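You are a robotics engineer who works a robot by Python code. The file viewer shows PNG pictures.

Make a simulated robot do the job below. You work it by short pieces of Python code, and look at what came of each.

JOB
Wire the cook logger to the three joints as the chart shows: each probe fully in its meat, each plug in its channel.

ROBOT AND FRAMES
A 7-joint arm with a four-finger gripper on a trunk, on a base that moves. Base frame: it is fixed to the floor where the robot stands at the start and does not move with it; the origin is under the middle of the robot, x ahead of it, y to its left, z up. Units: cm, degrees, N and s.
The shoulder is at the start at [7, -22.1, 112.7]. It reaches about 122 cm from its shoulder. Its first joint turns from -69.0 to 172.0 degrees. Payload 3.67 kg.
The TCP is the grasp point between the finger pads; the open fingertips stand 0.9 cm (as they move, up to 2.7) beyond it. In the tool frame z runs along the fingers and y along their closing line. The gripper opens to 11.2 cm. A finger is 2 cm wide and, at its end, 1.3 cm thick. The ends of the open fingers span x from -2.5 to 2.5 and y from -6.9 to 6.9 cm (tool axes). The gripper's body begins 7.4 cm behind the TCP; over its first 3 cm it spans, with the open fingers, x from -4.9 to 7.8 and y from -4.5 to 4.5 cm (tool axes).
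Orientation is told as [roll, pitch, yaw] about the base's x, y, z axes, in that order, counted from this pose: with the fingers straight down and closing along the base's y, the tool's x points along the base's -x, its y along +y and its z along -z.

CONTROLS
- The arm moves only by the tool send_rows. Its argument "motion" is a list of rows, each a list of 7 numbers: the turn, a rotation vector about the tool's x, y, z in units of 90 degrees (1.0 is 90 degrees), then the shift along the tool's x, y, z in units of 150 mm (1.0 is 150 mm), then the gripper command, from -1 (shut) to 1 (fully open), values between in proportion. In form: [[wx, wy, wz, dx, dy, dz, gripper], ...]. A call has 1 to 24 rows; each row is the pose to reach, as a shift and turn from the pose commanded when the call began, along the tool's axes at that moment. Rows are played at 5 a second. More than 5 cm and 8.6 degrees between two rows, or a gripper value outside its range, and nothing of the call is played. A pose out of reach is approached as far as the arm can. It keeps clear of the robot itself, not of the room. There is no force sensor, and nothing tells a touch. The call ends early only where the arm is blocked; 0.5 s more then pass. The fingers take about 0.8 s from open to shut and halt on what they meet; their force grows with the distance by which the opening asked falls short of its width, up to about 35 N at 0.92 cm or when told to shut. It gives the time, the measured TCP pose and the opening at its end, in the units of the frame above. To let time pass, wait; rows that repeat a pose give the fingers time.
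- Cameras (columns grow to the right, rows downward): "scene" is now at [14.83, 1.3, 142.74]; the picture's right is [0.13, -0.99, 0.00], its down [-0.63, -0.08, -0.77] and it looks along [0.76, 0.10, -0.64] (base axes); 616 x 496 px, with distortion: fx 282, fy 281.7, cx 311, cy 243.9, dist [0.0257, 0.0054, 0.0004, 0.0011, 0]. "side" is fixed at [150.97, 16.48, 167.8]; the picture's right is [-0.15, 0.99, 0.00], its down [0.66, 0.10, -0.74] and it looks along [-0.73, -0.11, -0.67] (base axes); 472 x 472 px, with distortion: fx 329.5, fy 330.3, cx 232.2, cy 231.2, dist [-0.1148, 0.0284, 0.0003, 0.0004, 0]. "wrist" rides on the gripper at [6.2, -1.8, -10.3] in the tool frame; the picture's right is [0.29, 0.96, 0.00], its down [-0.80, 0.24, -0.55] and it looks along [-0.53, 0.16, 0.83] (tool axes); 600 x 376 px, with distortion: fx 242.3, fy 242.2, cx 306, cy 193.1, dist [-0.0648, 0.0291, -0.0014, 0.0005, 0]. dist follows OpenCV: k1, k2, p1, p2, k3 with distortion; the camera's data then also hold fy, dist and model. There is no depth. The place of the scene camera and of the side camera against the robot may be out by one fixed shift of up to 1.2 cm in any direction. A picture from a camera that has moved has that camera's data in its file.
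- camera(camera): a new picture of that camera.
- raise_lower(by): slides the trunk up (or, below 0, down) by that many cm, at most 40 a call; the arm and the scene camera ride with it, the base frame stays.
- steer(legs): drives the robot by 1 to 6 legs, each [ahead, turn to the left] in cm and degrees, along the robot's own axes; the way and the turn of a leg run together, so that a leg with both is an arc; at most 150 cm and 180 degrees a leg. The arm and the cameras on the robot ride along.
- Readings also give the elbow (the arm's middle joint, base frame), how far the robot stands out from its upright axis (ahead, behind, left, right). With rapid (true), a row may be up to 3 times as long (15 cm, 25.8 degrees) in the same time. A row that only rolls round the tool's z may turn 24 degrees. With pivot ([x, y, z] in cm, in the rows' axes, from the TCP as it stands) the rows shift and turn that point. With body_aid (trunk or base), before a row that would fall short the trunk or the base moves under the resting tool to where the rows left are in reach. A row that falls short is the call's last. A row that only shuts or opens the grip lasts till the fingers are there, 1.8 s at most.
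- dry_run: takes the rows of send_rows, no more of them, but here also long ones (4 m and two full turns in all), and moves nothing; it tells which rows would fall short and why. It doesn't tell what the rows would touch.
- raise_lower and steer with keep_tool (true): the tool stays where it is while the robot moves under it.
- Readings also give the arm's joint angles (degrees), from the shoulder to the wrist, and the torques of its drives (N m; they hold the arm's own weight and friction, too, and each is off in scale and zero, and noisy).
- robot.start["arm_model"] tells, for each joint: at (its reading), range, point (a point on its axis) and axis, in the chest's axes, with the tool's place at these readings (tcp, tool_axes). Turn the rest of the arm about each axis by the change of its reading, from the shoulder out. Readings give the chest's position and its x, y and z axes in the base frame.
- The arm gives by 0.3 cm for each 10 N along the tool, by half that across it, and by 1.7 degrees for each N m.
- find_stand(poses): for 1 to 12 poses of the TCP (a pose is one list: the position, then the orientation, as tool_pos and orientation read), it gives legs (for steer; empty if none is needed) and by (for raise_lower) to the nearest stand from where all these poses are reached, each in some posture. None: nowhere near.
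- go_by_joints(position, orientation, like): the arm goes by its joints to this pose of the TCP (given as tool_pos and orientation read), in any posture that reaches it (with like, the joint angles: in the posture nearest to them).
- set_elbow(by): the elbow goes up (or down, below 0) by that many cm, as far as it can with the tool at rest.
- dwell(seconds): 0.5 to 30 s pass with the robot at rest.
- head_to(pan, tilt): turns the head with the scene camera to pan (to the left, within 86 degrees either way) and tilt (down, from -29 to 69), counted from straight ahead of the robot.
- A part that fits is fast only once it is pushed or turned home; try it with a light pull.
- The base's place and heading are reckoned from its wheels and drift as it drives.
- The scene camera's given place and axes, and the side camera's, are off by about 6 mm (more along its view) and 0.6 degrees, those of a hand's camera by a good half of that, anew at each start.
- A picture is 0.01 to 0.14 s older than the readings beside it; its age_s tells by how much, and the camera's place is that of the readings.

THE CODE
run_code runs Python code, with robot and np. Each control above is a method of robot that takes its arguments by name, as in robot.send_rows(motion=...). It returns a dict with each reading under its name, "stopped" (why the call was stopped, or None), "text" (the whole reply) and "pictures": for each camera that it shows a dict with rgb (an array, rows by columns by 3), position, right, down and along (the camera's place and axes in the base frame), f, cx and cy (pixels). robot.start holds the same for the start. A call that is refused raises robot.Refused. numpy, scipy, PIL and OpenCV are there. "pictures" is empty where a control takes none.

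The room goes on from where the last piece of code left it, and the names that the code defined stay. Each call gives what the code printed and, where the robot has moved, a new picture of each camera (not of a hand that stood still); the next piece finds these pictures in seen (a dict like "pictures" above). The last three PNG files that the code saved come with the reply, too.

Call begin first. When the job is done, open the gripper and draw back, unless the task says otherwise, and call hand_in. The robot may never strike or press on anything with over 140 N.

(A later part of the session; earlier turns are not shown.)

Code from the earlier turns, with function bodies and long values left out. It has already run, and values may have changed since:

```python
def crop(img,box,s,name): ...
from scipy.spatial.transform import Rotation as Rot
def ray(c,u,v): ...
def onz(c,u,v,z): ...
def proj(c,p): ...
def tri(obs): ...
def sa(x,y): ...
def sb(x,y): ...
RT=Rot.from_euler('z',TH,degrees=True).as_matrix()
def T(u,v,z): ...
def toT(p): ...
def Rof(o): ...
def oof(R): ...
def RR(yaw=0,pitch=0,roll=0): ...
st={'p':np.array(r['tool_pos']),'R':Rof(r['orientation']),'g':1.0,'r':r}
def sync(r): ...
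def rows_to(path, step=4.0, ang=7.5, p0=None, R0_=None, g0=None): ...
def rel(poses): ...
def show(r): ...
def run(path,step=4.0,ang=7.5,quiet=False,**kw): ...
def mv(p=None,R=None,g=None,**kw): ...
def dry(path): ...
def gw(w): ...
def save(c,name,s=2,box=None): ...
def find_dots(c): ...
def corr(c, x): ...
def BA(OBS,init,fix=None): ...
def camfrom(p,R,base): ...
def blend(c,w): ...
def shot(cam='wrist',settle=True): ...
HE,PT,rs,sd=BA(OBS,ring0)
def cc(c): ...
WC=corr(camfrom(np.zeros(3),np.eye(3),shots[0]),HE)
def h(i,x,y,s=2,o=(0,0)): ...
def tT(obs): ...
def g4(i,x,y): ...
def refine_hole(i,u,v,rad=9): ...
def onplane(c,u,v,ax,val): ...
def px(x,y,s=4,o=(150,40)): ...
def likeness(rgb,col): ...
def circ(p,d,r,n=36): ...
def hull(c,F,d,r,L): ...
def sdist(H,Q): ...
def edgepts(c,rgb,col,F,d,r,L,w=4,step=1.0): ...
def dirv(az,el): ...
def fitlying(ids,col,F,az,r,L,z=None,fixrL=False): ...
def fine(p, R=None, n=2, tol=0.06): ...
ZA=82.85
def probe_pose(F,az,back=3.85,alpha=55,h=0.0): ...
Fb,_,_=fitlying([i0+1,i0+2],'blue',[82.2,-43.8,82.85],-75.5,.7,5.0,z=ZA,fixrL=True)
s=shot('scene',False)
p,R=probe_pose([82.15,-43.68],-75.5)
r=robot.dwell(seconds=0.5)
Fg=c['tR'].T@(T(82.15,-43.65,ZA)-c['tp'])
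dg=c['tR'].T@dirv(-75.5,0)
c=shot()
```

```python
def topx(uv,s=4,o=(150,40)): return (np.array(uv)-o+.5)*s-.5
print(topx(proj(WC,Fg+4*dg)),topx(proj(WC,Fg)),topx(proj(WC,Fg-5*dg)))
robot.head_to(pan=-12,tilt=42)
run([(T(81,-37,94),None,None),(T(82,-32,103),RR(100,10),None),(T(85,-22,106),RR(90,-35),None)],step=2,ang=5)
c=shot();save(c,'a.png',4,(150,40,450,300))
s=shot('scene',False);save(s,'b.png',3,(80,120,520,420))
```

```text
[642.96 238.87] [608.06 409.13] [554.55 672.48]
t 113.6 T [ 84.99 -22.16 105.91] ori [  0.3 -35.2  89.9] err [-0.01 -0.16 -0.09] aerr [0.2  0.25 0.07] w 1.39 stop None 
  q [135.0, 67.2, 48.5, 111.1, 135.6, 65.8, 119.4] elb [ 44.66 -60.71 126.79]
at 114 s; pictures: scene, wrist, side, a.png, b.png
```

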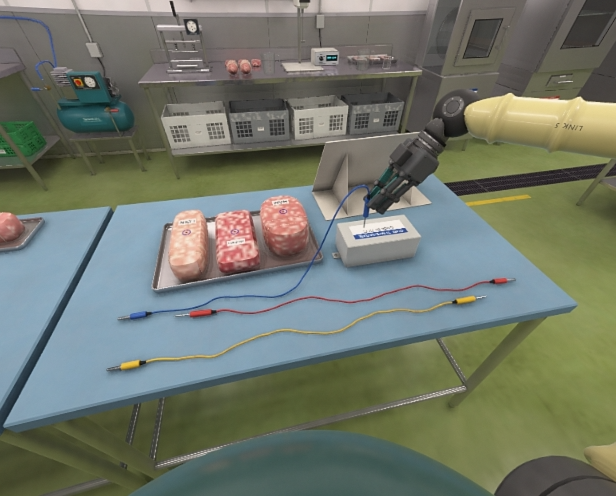

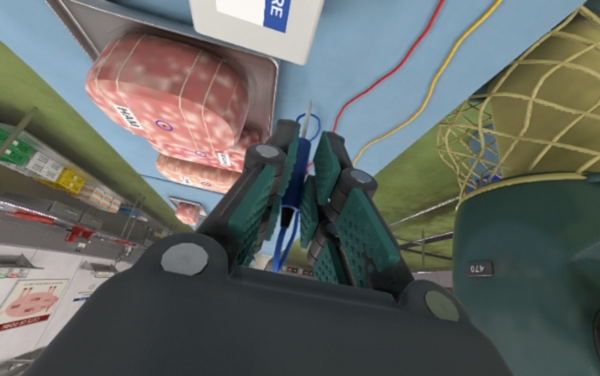

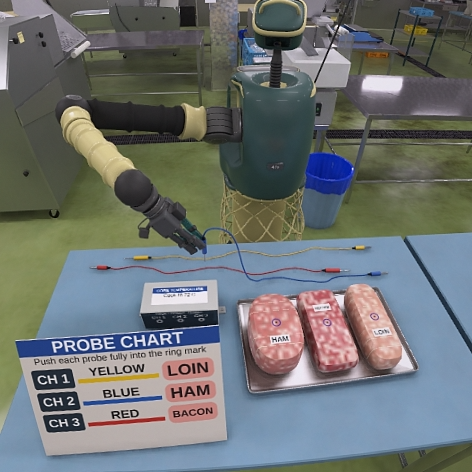

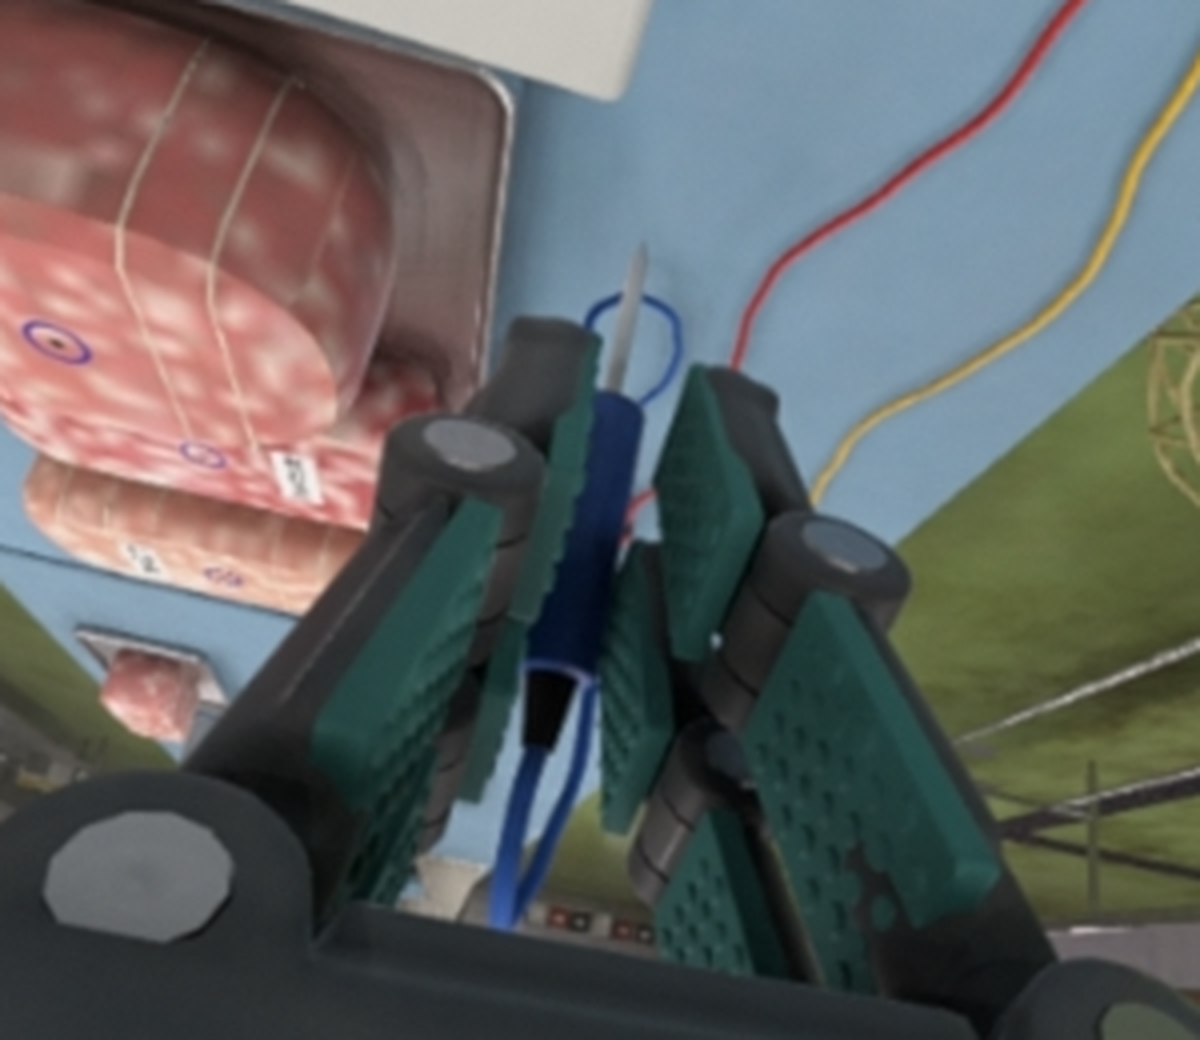

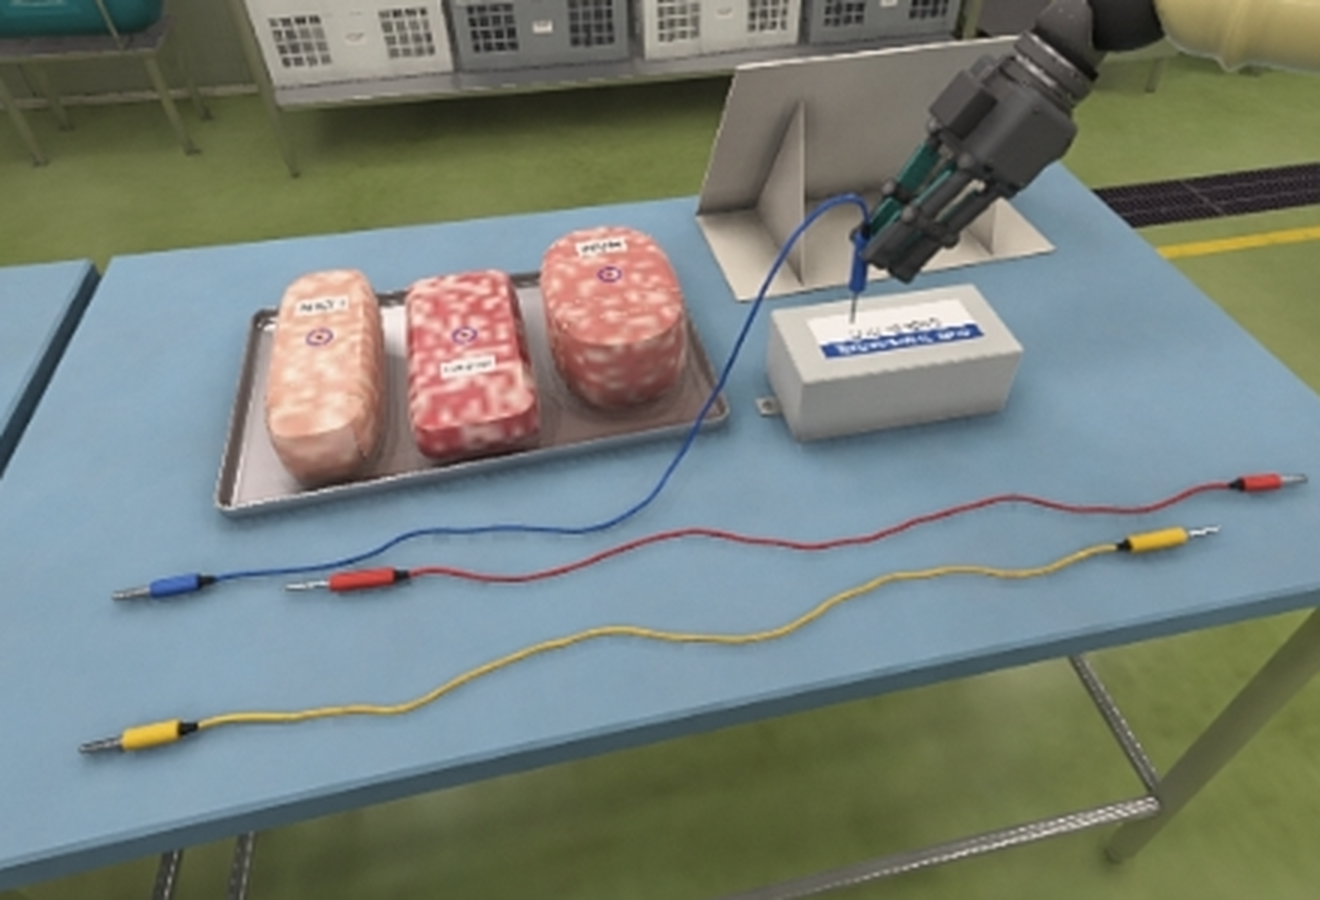

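```python
def align(R,d,target):
    a=R@d;a/=np.linalg.norm(a);v=np.cross(a,target);s=np.linalg.norm(v)
    return R if s<1e-9 else Rot.from_rotvec(v/s*np.arctan2(s,a@target)).as_matrix()@R
DOWN=np.array([0,0,-1.])
tipg=Fg+3.95*dg
Ri=align(RR(80,-35),dg,DOWN)
ham=PT['ham']
def tcp_for(pt,R,tip): return pt-R@tip
run([(tcp_for(T(94,-6,98),Ri,tipg),Ri,None),(tcp_for(ham+[0,0,4],Ri,tipg),Ri,None),(tcp_for(ham+[0,0,2],Ri,tipg),Ri,None)],step=2,ang=5)
c=shot();save(c,'a.png',6,(230,40,400,200))
print(find_dots(c),proj(cc(c),ham),'tip',toT(c['tp']+c['tR']@tipg),'ham',toT(ham))
s=shot('scene',False);save(s,'b.png',3,(80,120,520,420))
```

```text
t 118.4 T [102.91  -3.44 102.96] ori [  0.6 -35.3  79.8] err [ 0.18  0.14 -0.1 ] aerr [0.25 0.25 0.15] w 1.39 stop None 
  q [120.3, 40.1, 54.4, 92.9, 140.8, 49.5, 129.0] elb [ 64.08 -45.11 131.85]
[(np.float64(315.77840112201966), np.float64(80.0336605890603))] [314.9   80.69] tip [103.33  -0.6   94.43] ham [103.19  -0.77  92.53]
at 119 s; pictures: scene, wrist, side, a.png, b.png
```

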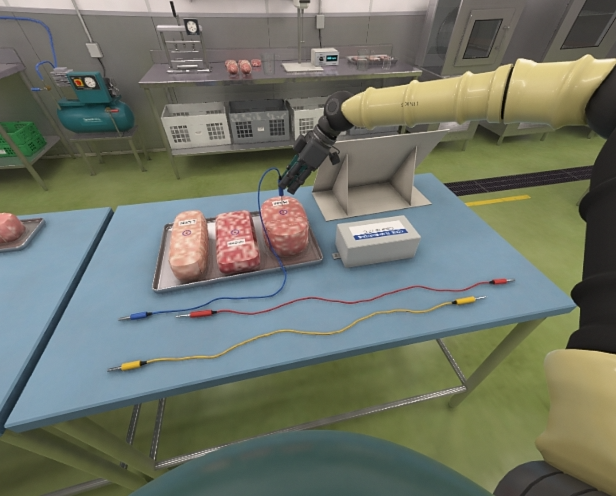

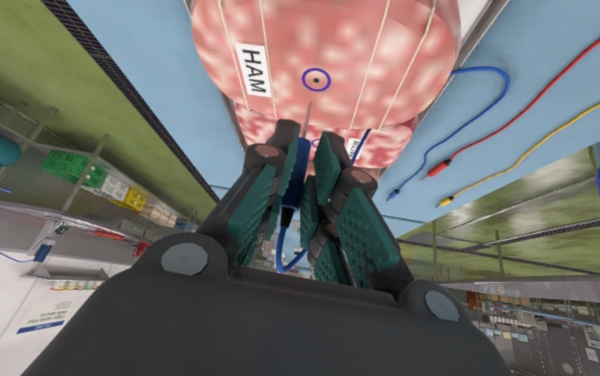

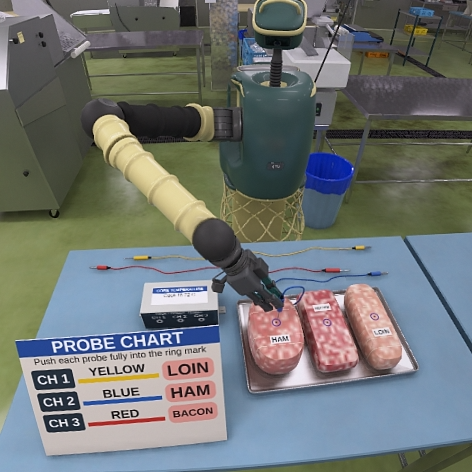

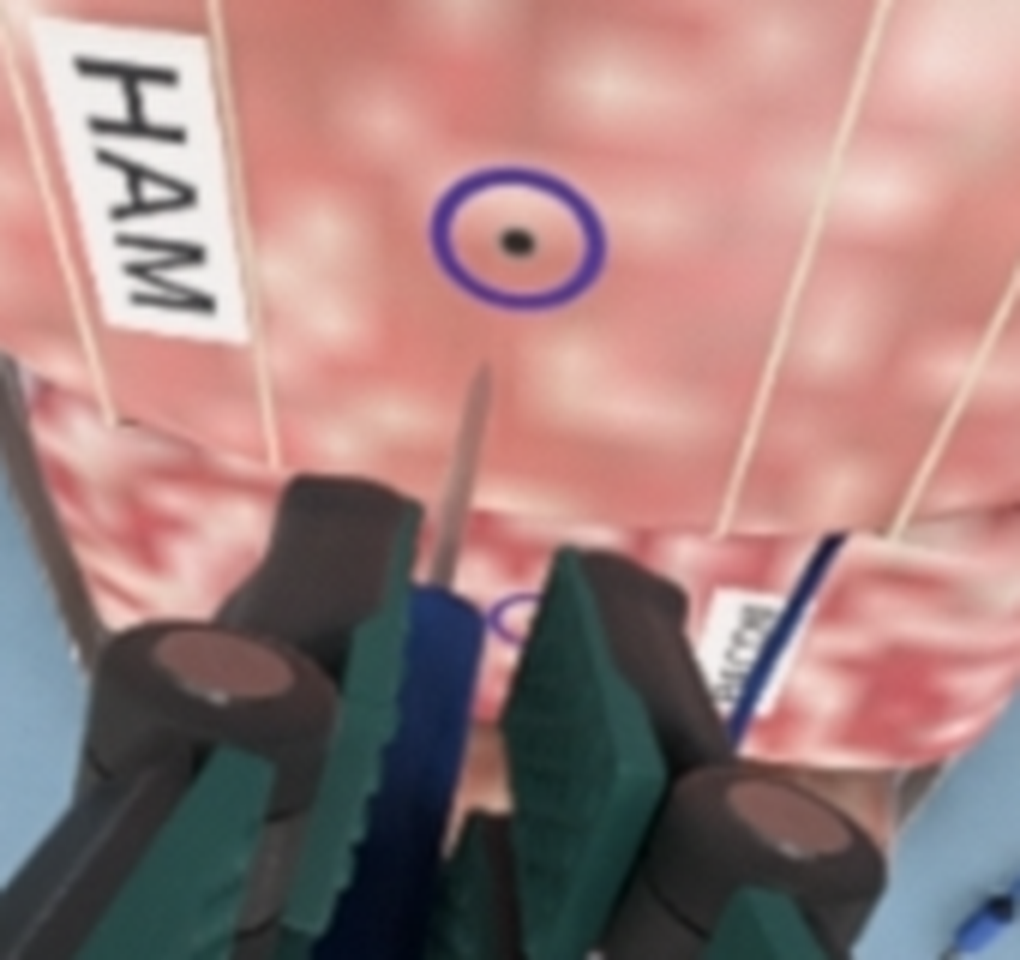

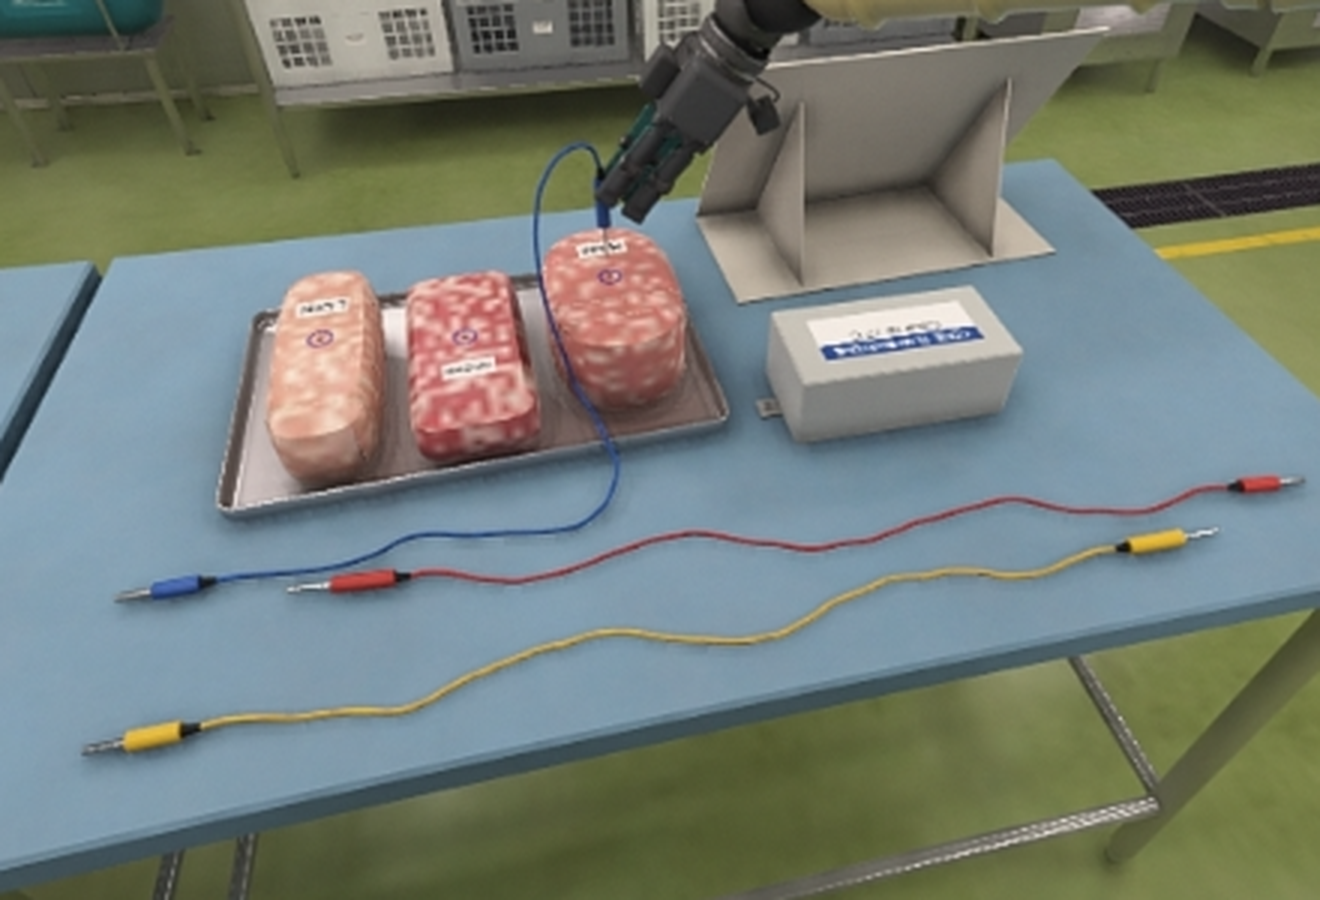

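```python
AM=robot.start['arm_model']
def jac(r):
    q=np.radians(np.array(r['joint angles'])-AM['at']);Rm=np.eye(3);t=np.zeros(3);ax=[];pt=[]
    for i in range(7):
        a=Rm@np.array(AM['axis'][i]);p=Rm@np.array(AM['point'][i])+t;ax.append(a);pt.append(p)
        Q=Rot.from_rotvec(a/np.linalg.norm(a)*q[i]).as_matrix();Rm=Q@Rm;t=Q@(t-p)+p
    tcp=Rm@np.array(AM['tcp'])+t;Cx=np.array(r['chest axes']).T
    return np.array([Cx@np.cross(a,tcp-p)/100 for a,p in zip(ax,pt)])
def force(r,r0):
    # force that the tool puts on the room (table axes), against a free reading r0
    J=jac(r)[:6];d=(np.array(r['joint torques'])-r0['joint torques'])[:6]
    return toT(np.linalg.lstsq(J,d,rcond=None)[0])
def ring_err(name,tip):
    c=shot();k=cc(c);e=proj(k,PT[name]);ds=find_dots(c)
    d=min(ds,key=lambda d:np.linalg.norm(e-d)) if ds else None
    if d is None or np.linalg.norm(e-d)>8: print('no dot');d=e
    P=onz(k,*d,PT[name][2])
    A=np.stack([k['right'],k['down'],k['along']],1)@np.stack([WC['right'],WC['down'],WC['along']],1).T
    tipw=k['position']+A@(tip-WC['position'])
    return P-tipw,c
for hgt in(1.0,0.45,0.45):
    e,c=ring_err('ham',tipg);print('ring - tip',toT(e))
    mv(st['p']+e+[0,0,hgt],step=0.6,quiet=True)
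e,c=ring_err('ham',tipg);print('ring - tip',toT(e));show(st['r'])
save(c,'a.png',8,(255,55,375,165))
```

```text
ring - tip [-0.14 -0.2  -1.94]
ring - tip [ 0.02 -0.04 -0.92]
no dot
ring - tip [-0.06  0.18 -0.46]
no dot
ring - tip [ 0.02 -0.05 -0.46]
t 123.3 T [102.77  -3.64 101.53] ori [  0.5 -35.3  79.8] err [ 0.21 -0.   -0.12] aerr [0.23 0.17 0.09] w 1.39 stop None 
  q [119.6, 40.3, 54.0, 93.5, 140.3, 48.5, 128.7] elb [ 64.23 -45.54 131.53]
at 123 s; pictures: scene, wrist, side, a.png
```

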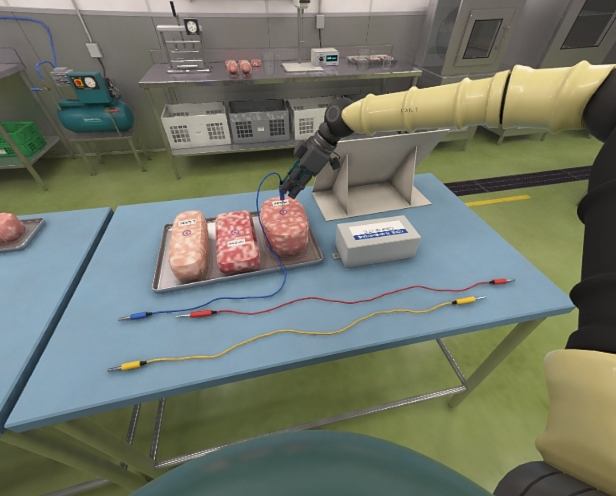

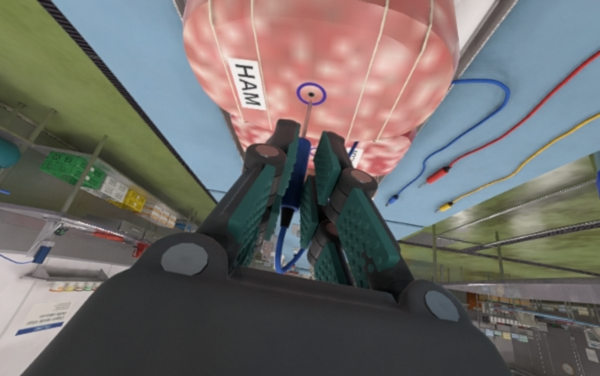

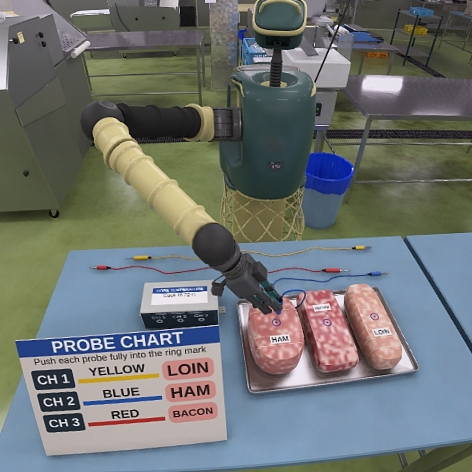

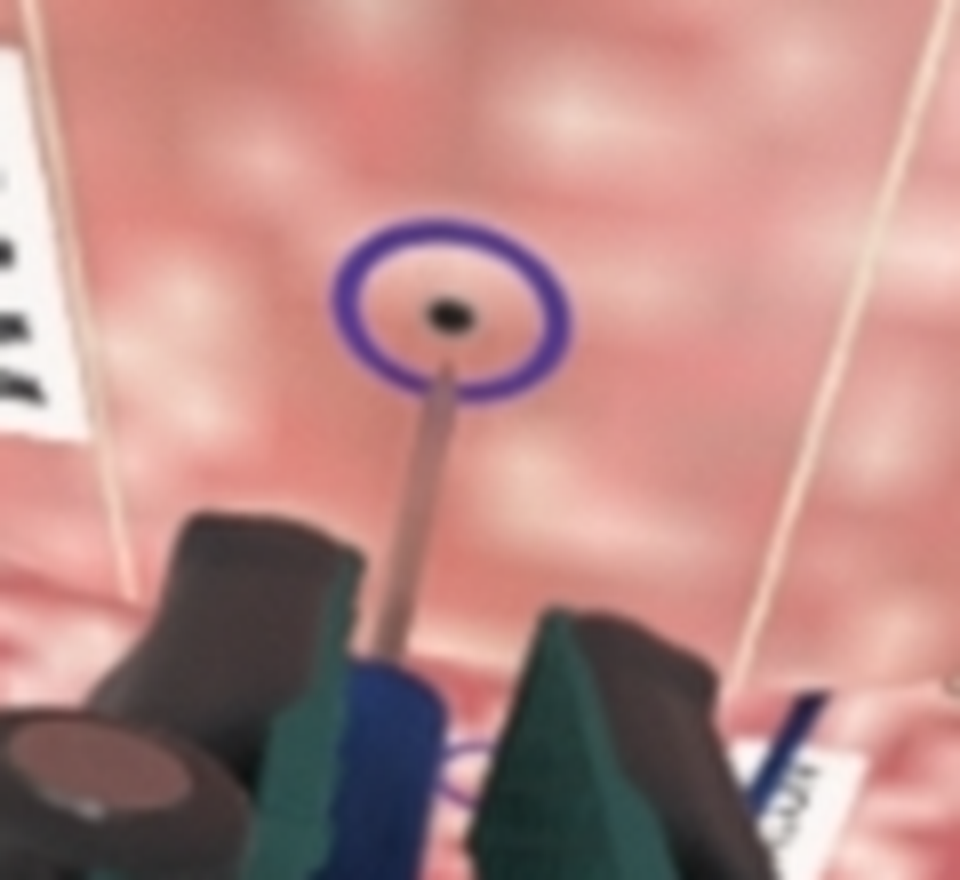

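```python
def push(dirn,steps,r0,p0,lim=15):
    for s in steps:
        mv(st['p']+dirn*s,step=0.3,quiet=True);r=robot.dwell(seconds=0.5);st['r']=r
        f=force(r,r0);print('cmd %.2f'%((st['p']-p0[0])@dirn),'got',toT(np.array(r['tool_pos'])-p0[1]),'F',f.round(1),'w',r['grip_width'],'ori',np.degrees(Rot.from_matrix(Rof(r['orientation'])@st['R'].T).as_rotvec())@RT)
        if np.linalg.norm(f)>lim: print('limit');return False
    return True
mv(st['p']-0.06*st['R'][:,1]+[0,0,-0.1],quiet=True)
r0=robot.dwell(seconds=0.5);p0=(st['p'].copy(),np.array(r0['tool_pos']))
push(DOWN,[.3]*5,r0,p0,12)
c=shot();save(c,'a.png',8,(255,55,375,165))
```

```text
cmd 0.30 got [ 0.   -0.09 -0.49] F [ 0.3  0.4 -0.3] w 1.39 ori [0.23 0.17 0.09]
cmd 0.60 got [ 0.07 -0.01 -0.64] F [ 0.7  0.8 -0.7] w 1.39 ori [0.25 0.25 0.15]
cmd 0.90 got [ 0.15 -0.07 -1.03] F [ 1.2  0.4 -0.2] w 1.39 ori [0.16 0.35 0.2 ]
cmd 1.20 got [ 0.   -0.13 -1.29] F [ 0.2 -0.1  0.5] w 1.39 ori [0.36 0.31 0.3 ]
cmd 1.50 got [-0.01 -0.04 -1.6 ] F [1.1 1.2 0.4] w 1.39 ori [0.26 0.33 0.3 ]
at 131 s; pictures: scene, wrist, side, a.png
```

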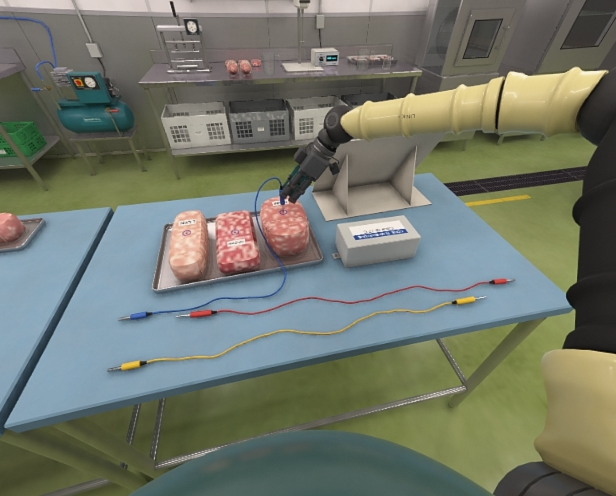

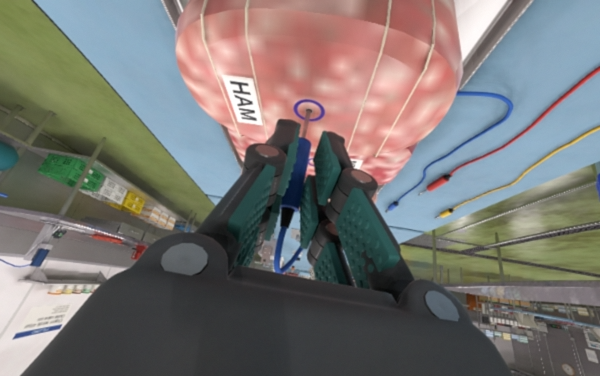

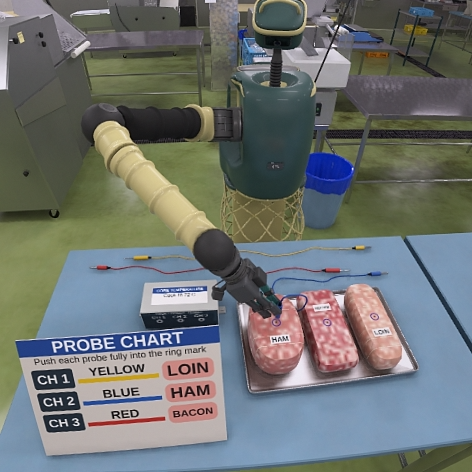

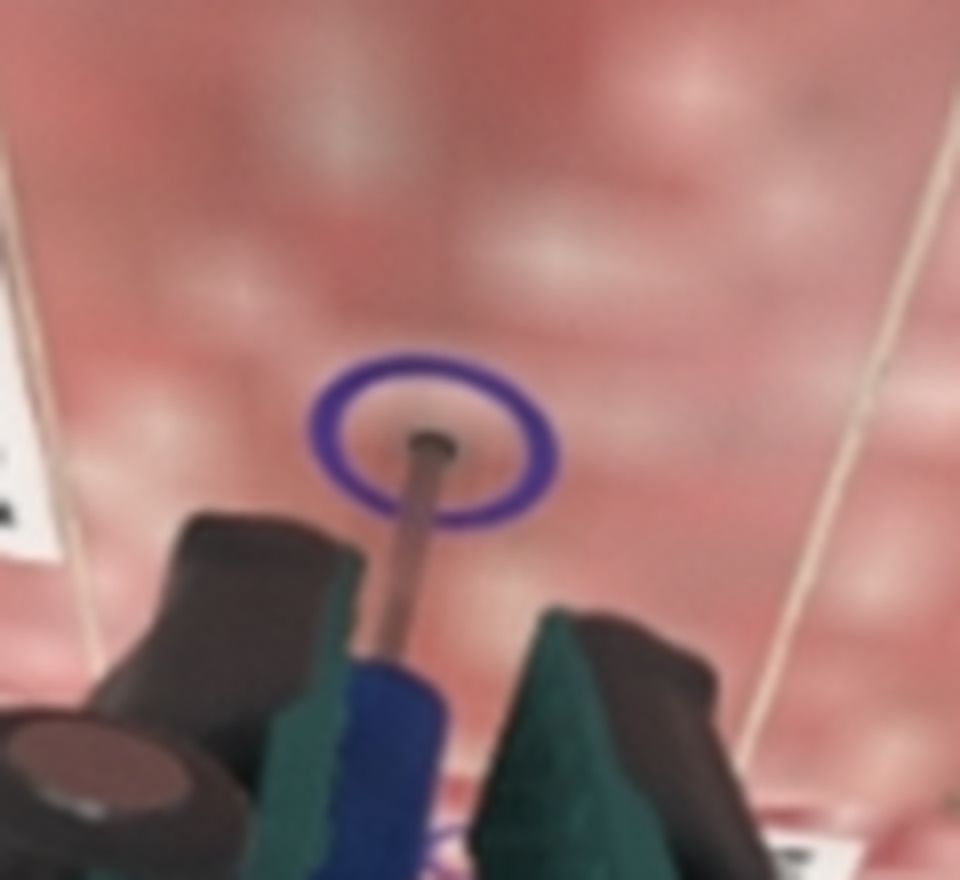

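```python
push(DOWN,[.5,.5,.5,.4,.3,.25,.2,.2,.15,.15],r0,p0,12)
c=shot();save(c,'a.png',8,(255,85,375,195))
print('handle front',toT(c['tp']+c['tR']@Fg))
s=shot('scene',False);save(s,'b.png',8,(230,150,350,260))
```

```text
cmd 2.00 got [-0.06  0.   -2.02] F [-2.3  0.9 -0.9] w 1.39 ori [-0.09  0.06  0.17]
cmd 2.50 got [-0.03 -0.   -2.62] F [-3.7 -0.2 -2. ] w 1.39 ori [ 0.26 -0.25 -0.  ]
cmd 3.00 got [-0.19 -0.19 -2.88] F [-2.8  0.2 -5.1] w 1.39 ori [ 0.36 -0.27 -0.1 ]
cmd 3.40 got [-0.14 -0.1  -3.32] F [-3.4  0.8 -5. ] w 1.39 ori [ 0.15 -0.31 -0.06]
cmd 3.70 got [-0.13 -0.05 -3.45] F [-1.6 -0.  -5.6] w 1.39 ori [ 0.3  -0.01  0.17]
cmd 3.95 got [-0.11 -0.06 -3.75] F [-2.2  0.3 -4.3] w 1.39 ori [ 0.4  -0.03  0.17]
cmd 4.15 got [-0.07 -0.02 -3.96] F [-2.8  0.7 -4.8] w 1.39 ori [ 0.37 -0.19  0.06]
cmd 4.35 got [-0.03 -0.1  -4.16] F [-2.   0.2 -4.4] w 1.39 ori [ 0.4  -0.03  0.17]
cmd 4.50 got [-0.14 -0.04 -4.26] F [-2.9  0.6 -5. ] w 1.39 ori [ 0.37 -0.19  0.06]
cmd 4.65 got [-0.05 -0.12 -4.55] F [-1.8  0.4 -4.5] w 1.39 ori [ 0.4  -0.03  0.17]
handle front [103.21  -0.82  92.37]
at 142 s; pictures: scene, wrist, side, a.png, b.png
```

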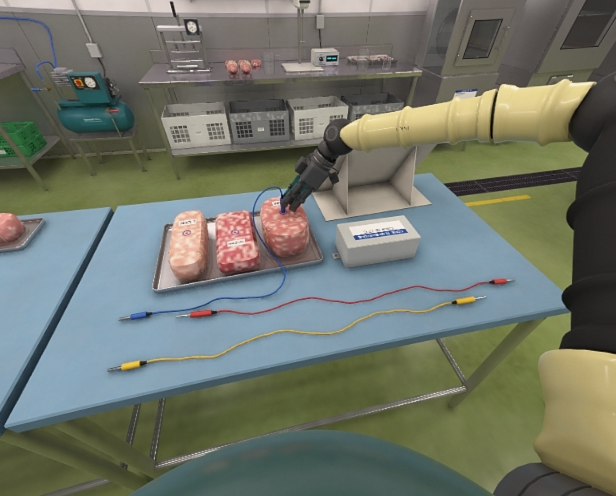

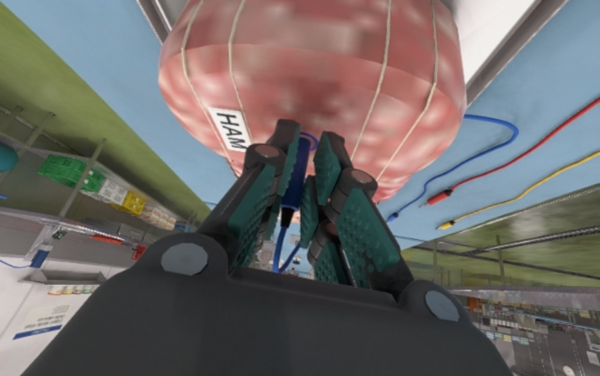

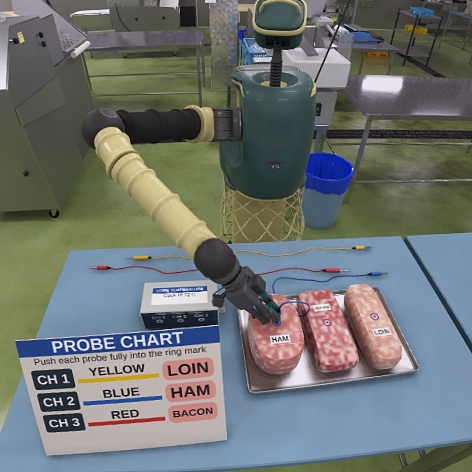

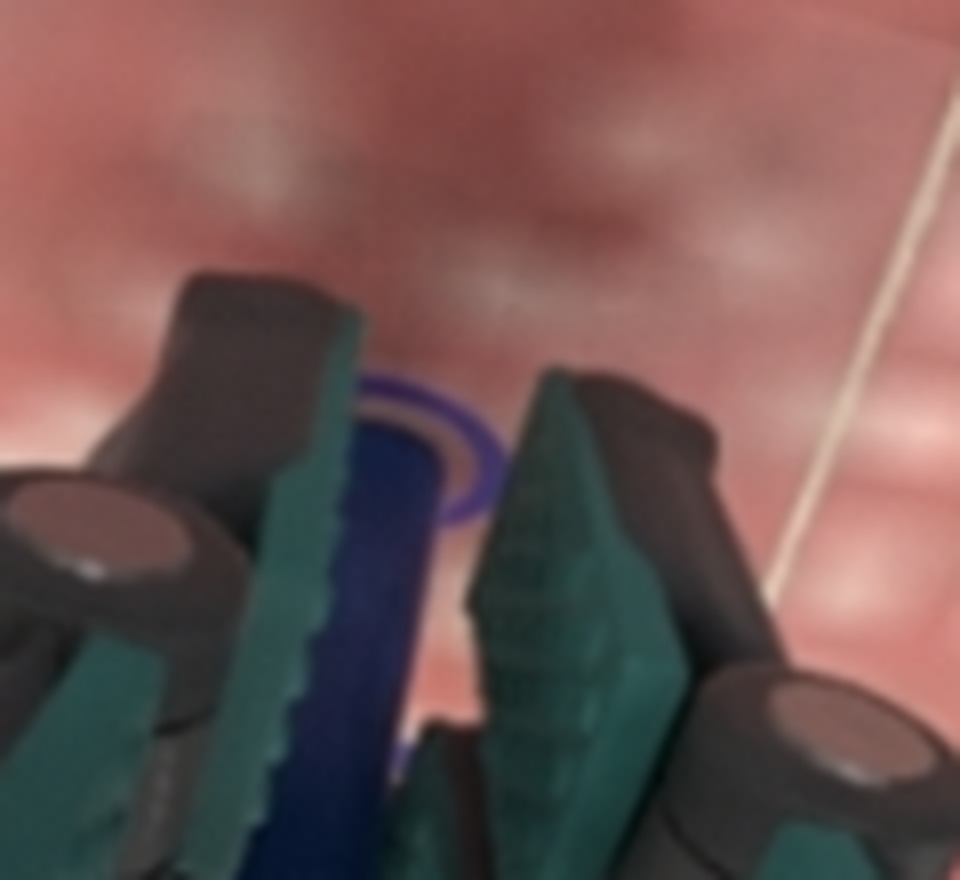

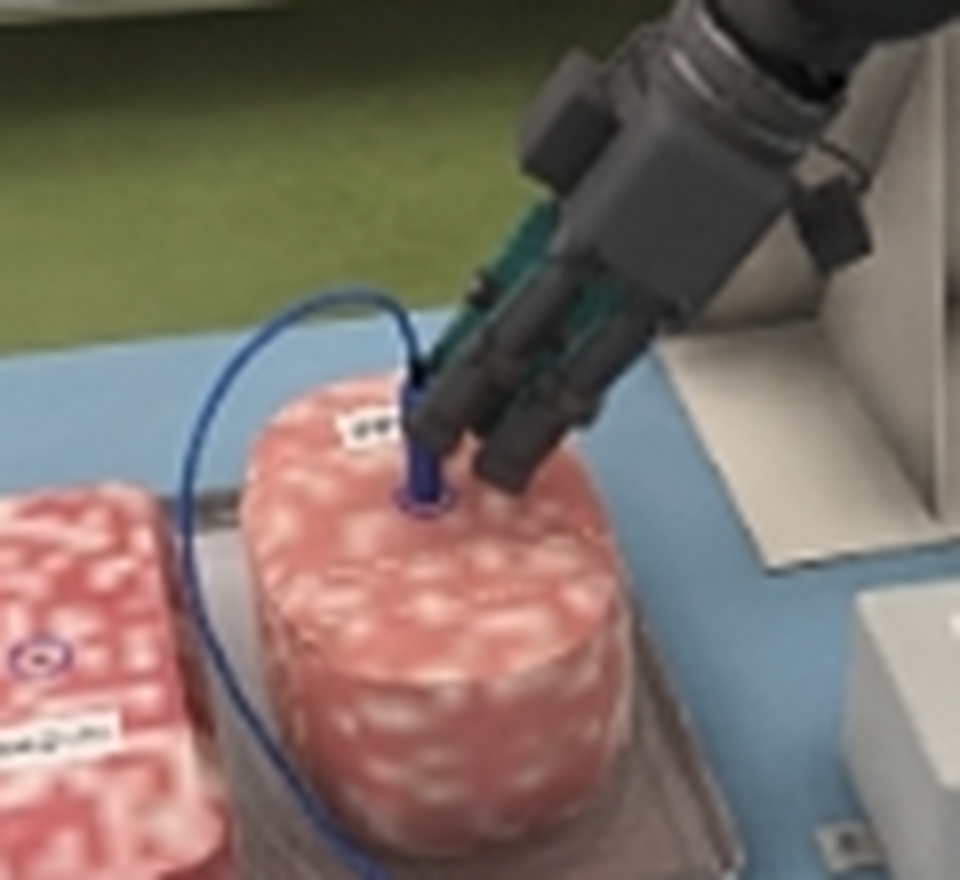

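```python
push(DOWN,[.15,.15,.15,.15],r0,p0,12)
c=shot();save(c,'a.png',8,(255,85,375,195))
print('handle front',toT(c['tp']+c['tR']@Fg))
```

```text
cmd 4.80 got [-0.14 -0.11 -4.49] F [-1.4 -0.2 -6.7] w 1.39 ori [ 0.4  -0.03  0.17]
cmd 4.95 got [-0.14 -0.12 -4.51] F [ -1.9  -0.  -11. ] w 1.39 ori [ 0.47 -0.2   0.16]
cmd 5.10 got [-0.14 -0.13 -4.52] F [ -1.7   0.1 -12.6] w 1.39 ori [ 0.57 -0.22  0.16]
limit
handle front [103.13  -0.83  92.41]
at 145 s; pictures: scene, wrist, side, a.png
```

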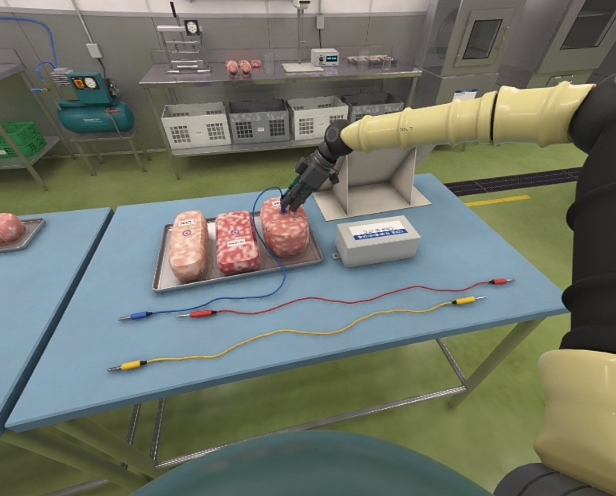

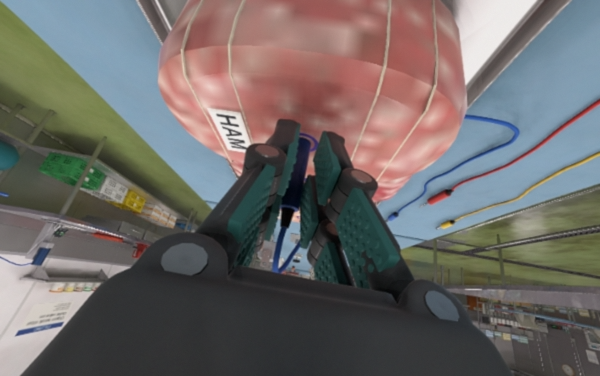

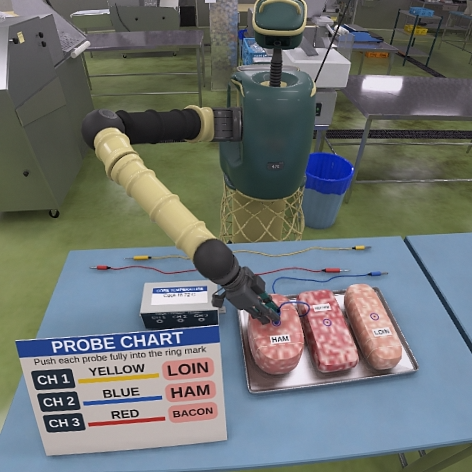

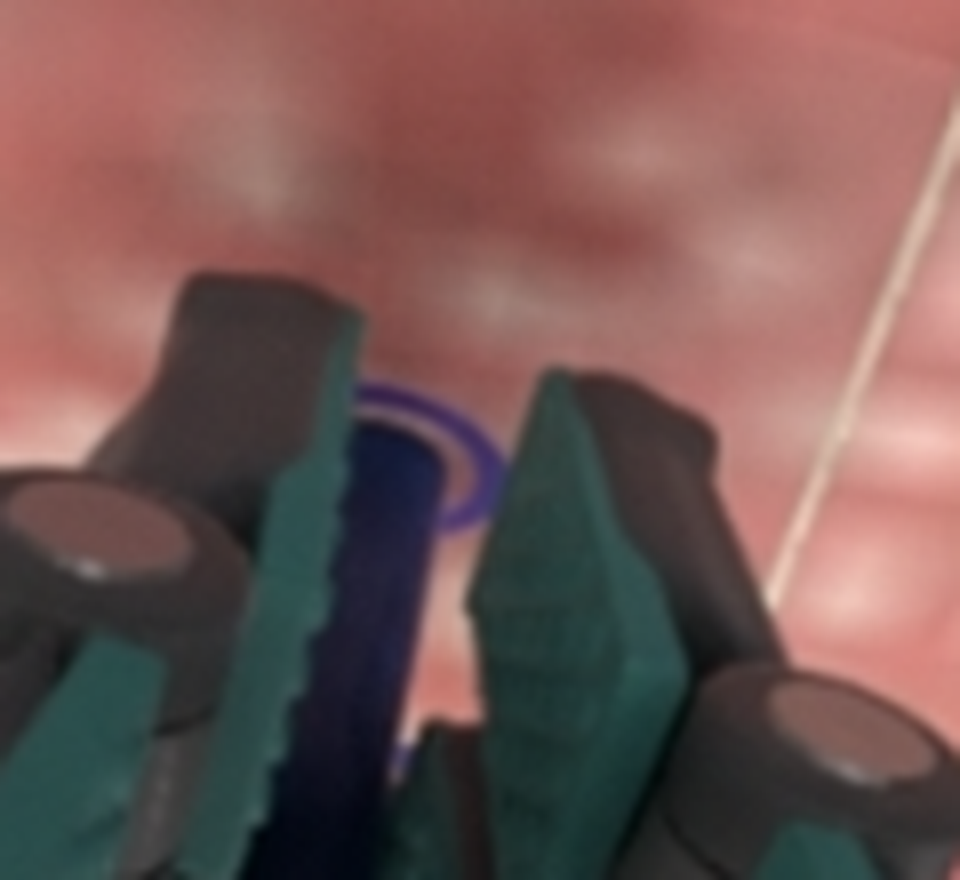

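```python
push(-DOWN,[.3,.15],r0,p0,14)
mv(g=gw(3.6));robot.dwell(seconds=0.5)
mv(st['p']-st['R'][:,2]*3+[0,0,0.3],step=1)
c=shot();save(c,'a.png',5,(200,40,400,240))
mv(st['p']-st['R'][:,2]*8,step=2)
c=shot();save(c,'b.png',5,(200,0,400,200))
```

```text
cmd -4.80 got [-0.14 -0.12 -4.51] F [-1.3  0.5 -7.1] w 1.39 ori [ 0.49 -0.12  0.11]
cmd -4.65 got [-0.13 -0.11 -4.49] F [-1.3  0.  -3.2] w 1.39 ori [0.21 0.01 0.17]
t 148.0 T [102.73  -3.53  96.77] ori [  0.4 -35.1  80. ] err [ 0.12  0.12 -0.13] aerr [0.02 0.13 0.23] w 3.59 stop None 
  q [116.8, 40.0, 52.8, 93.9, 139.0, 45.2, 127.7] elb [ 65.37 -44.9  129.93]
t 150.1 T [102.38  -5.42  99.44] ori [  0.4 -35.1  80. ] err [ 0.06 -0.07 -0.21] aerr [0.02 0.13 0.23] w 3.59 stop None 
  q [118.9, 41.7, 53.0, 94.1, 139.5, 47.8, 127.4] elb [ 63.53 -46.52 130.55]
t 151.9 T [101.5   -9.87 105.9 ] ori [  0.4 -35.1  80. ] err [-0.05  0.02 -0.29] aerr [0.02 0.13 0.23] w 3.59 stop None 
  q [123.7, 45.5, 53.5, 93.8, 140.8, 54.5, 126.6] elb [ 60.22 -48.98 132.34]
at 152 s; pictures: scene, wrist, side, a.png, b.png
```

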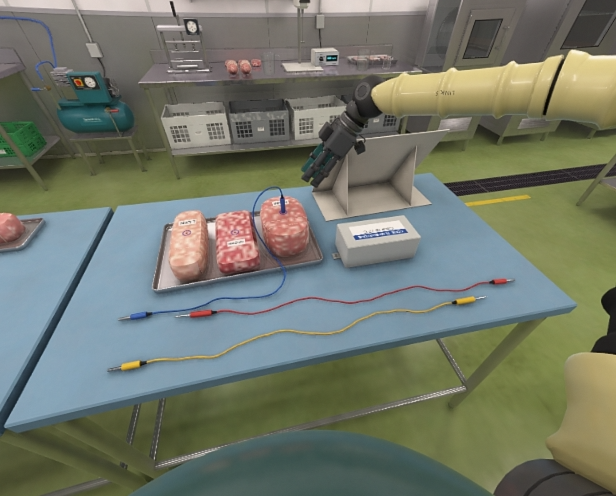

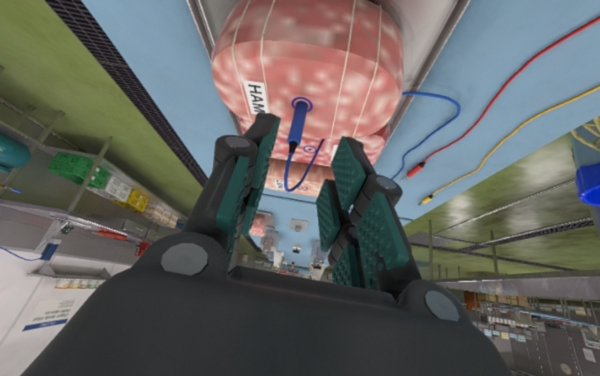

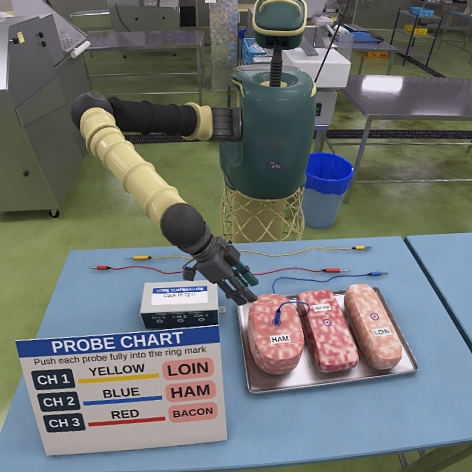

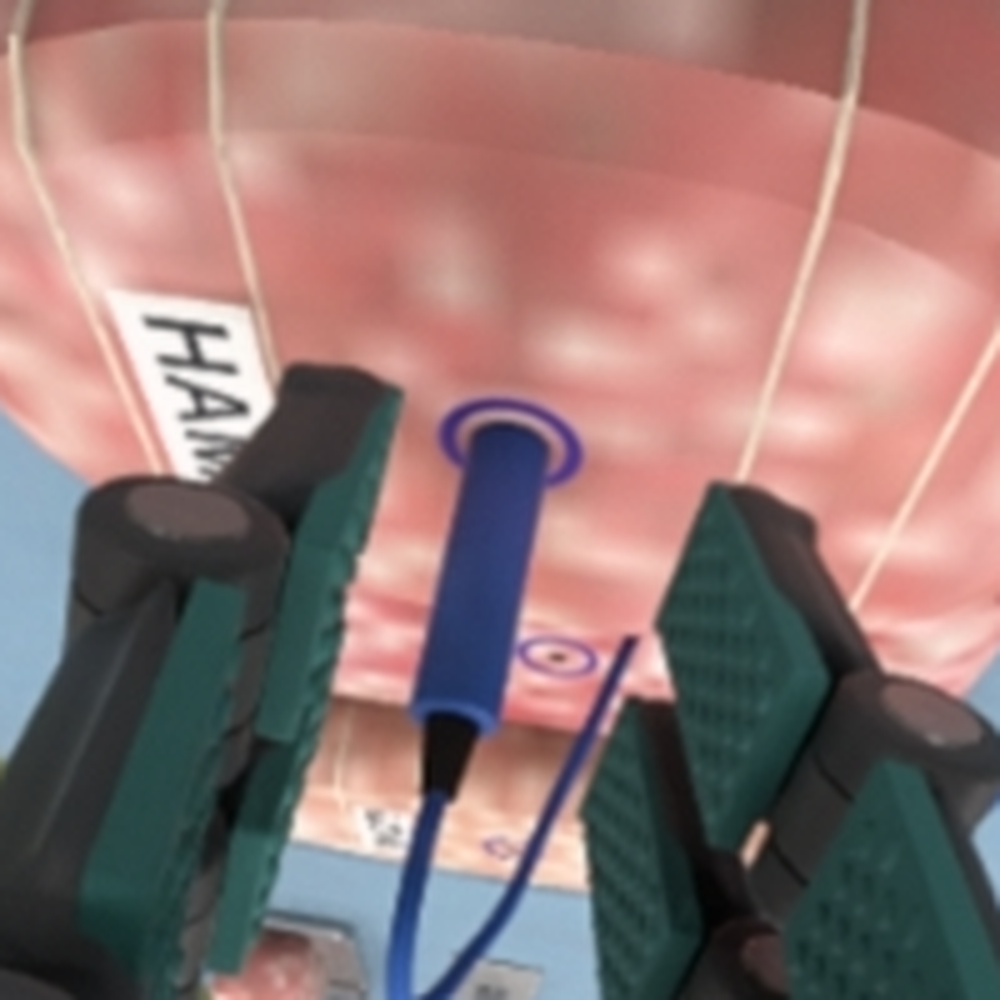

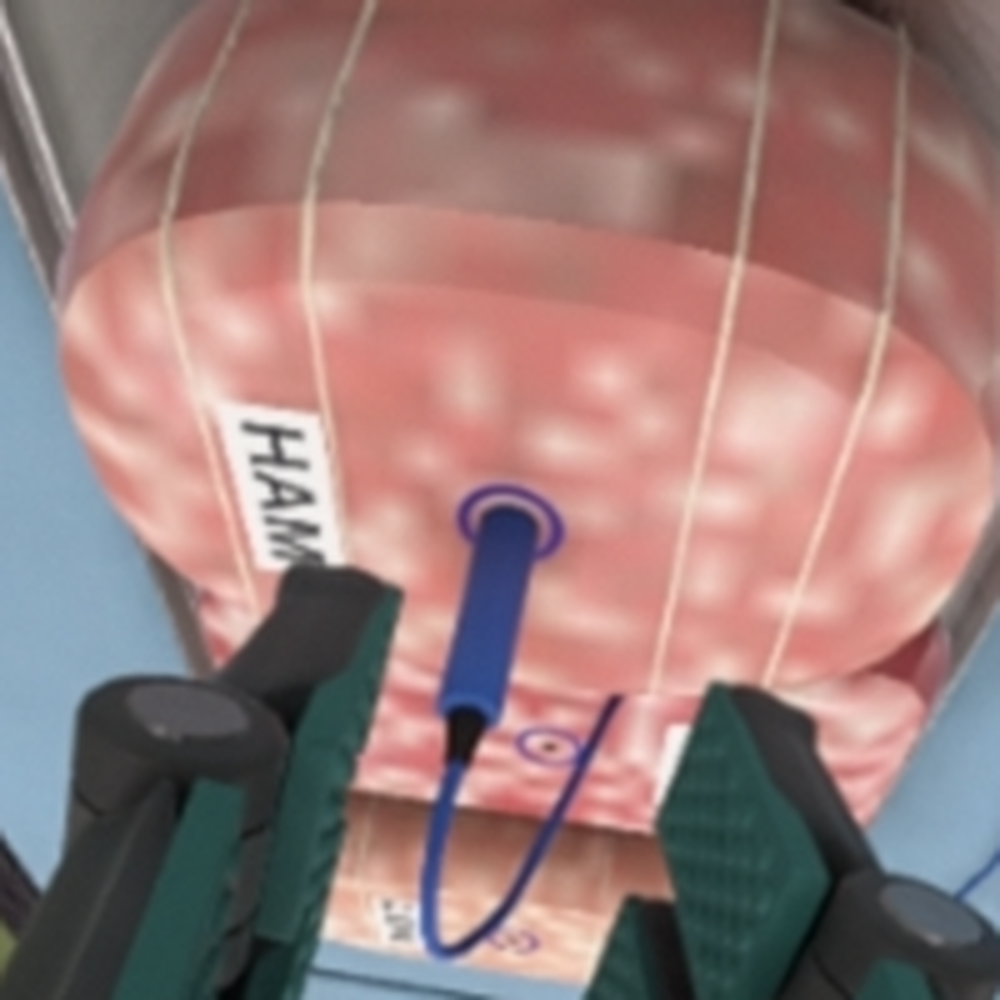

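```python
robot.head_to(pan=0,tilt=45)
run([(T(85,-12,110),RR(100,-10),gw(2.8)),(T(80,0,108),RR(180),None),(T(80,25,104),RR(-90),None),(T(80.7,36.5,93),RR(-90),None)])
c=shot();a=c['id']
mv(T(80.7,37.2,88.5),step=2);c=shot();save(c,'a.png',4,(150,0,450,260))
Fp,_,_=res=fitlying([a,a+1],'blue',[80.74,40.06,82.85],90.5,.7,3.4,z=ZA);print(res)
print(fitlying([1,2,3,a,a+1],'blue',[80.74,40.06,82.85],90.5,.7,3.4))
```

```text
t 161.5 T [80.74 36.89 92.84] ori [ -0.4  -0.1 -90.1] err [ 0.04  0.39 -0.16] aerr [-0.1  0.4 -0.1] w 2.74 stop None 
  q [107.9, -1.3, 73.9, 93.1, 108.1, 73.4, -0.9] elb [ 76.92  -9.1  127.63]
t 163.5 T [80.62 37.28 88.23] ori [ -0.1   0.1 -90. ] err [-0.08  0.08 -0.27] aerr [0.1 0.1 0. ] w 2.74 stop None 
  q [105.4, -2.4, 71.5, 92.9, 105.4, 70.6, 0.1] elb [ 77.54  -8.41 125.57]
(array([80.67, 39.95, 82.85, 90.79,  0.67,  3.28]), 0.4793217391415944, [113, 135])
(array([80.67, 40.01, 82.83, 90.6 ,  0.68,  3.33]), 0.4756564631814421, [87, 101, 121, 114, 133])
at 164 s; pictures: scene, wrist, side, a.png
```

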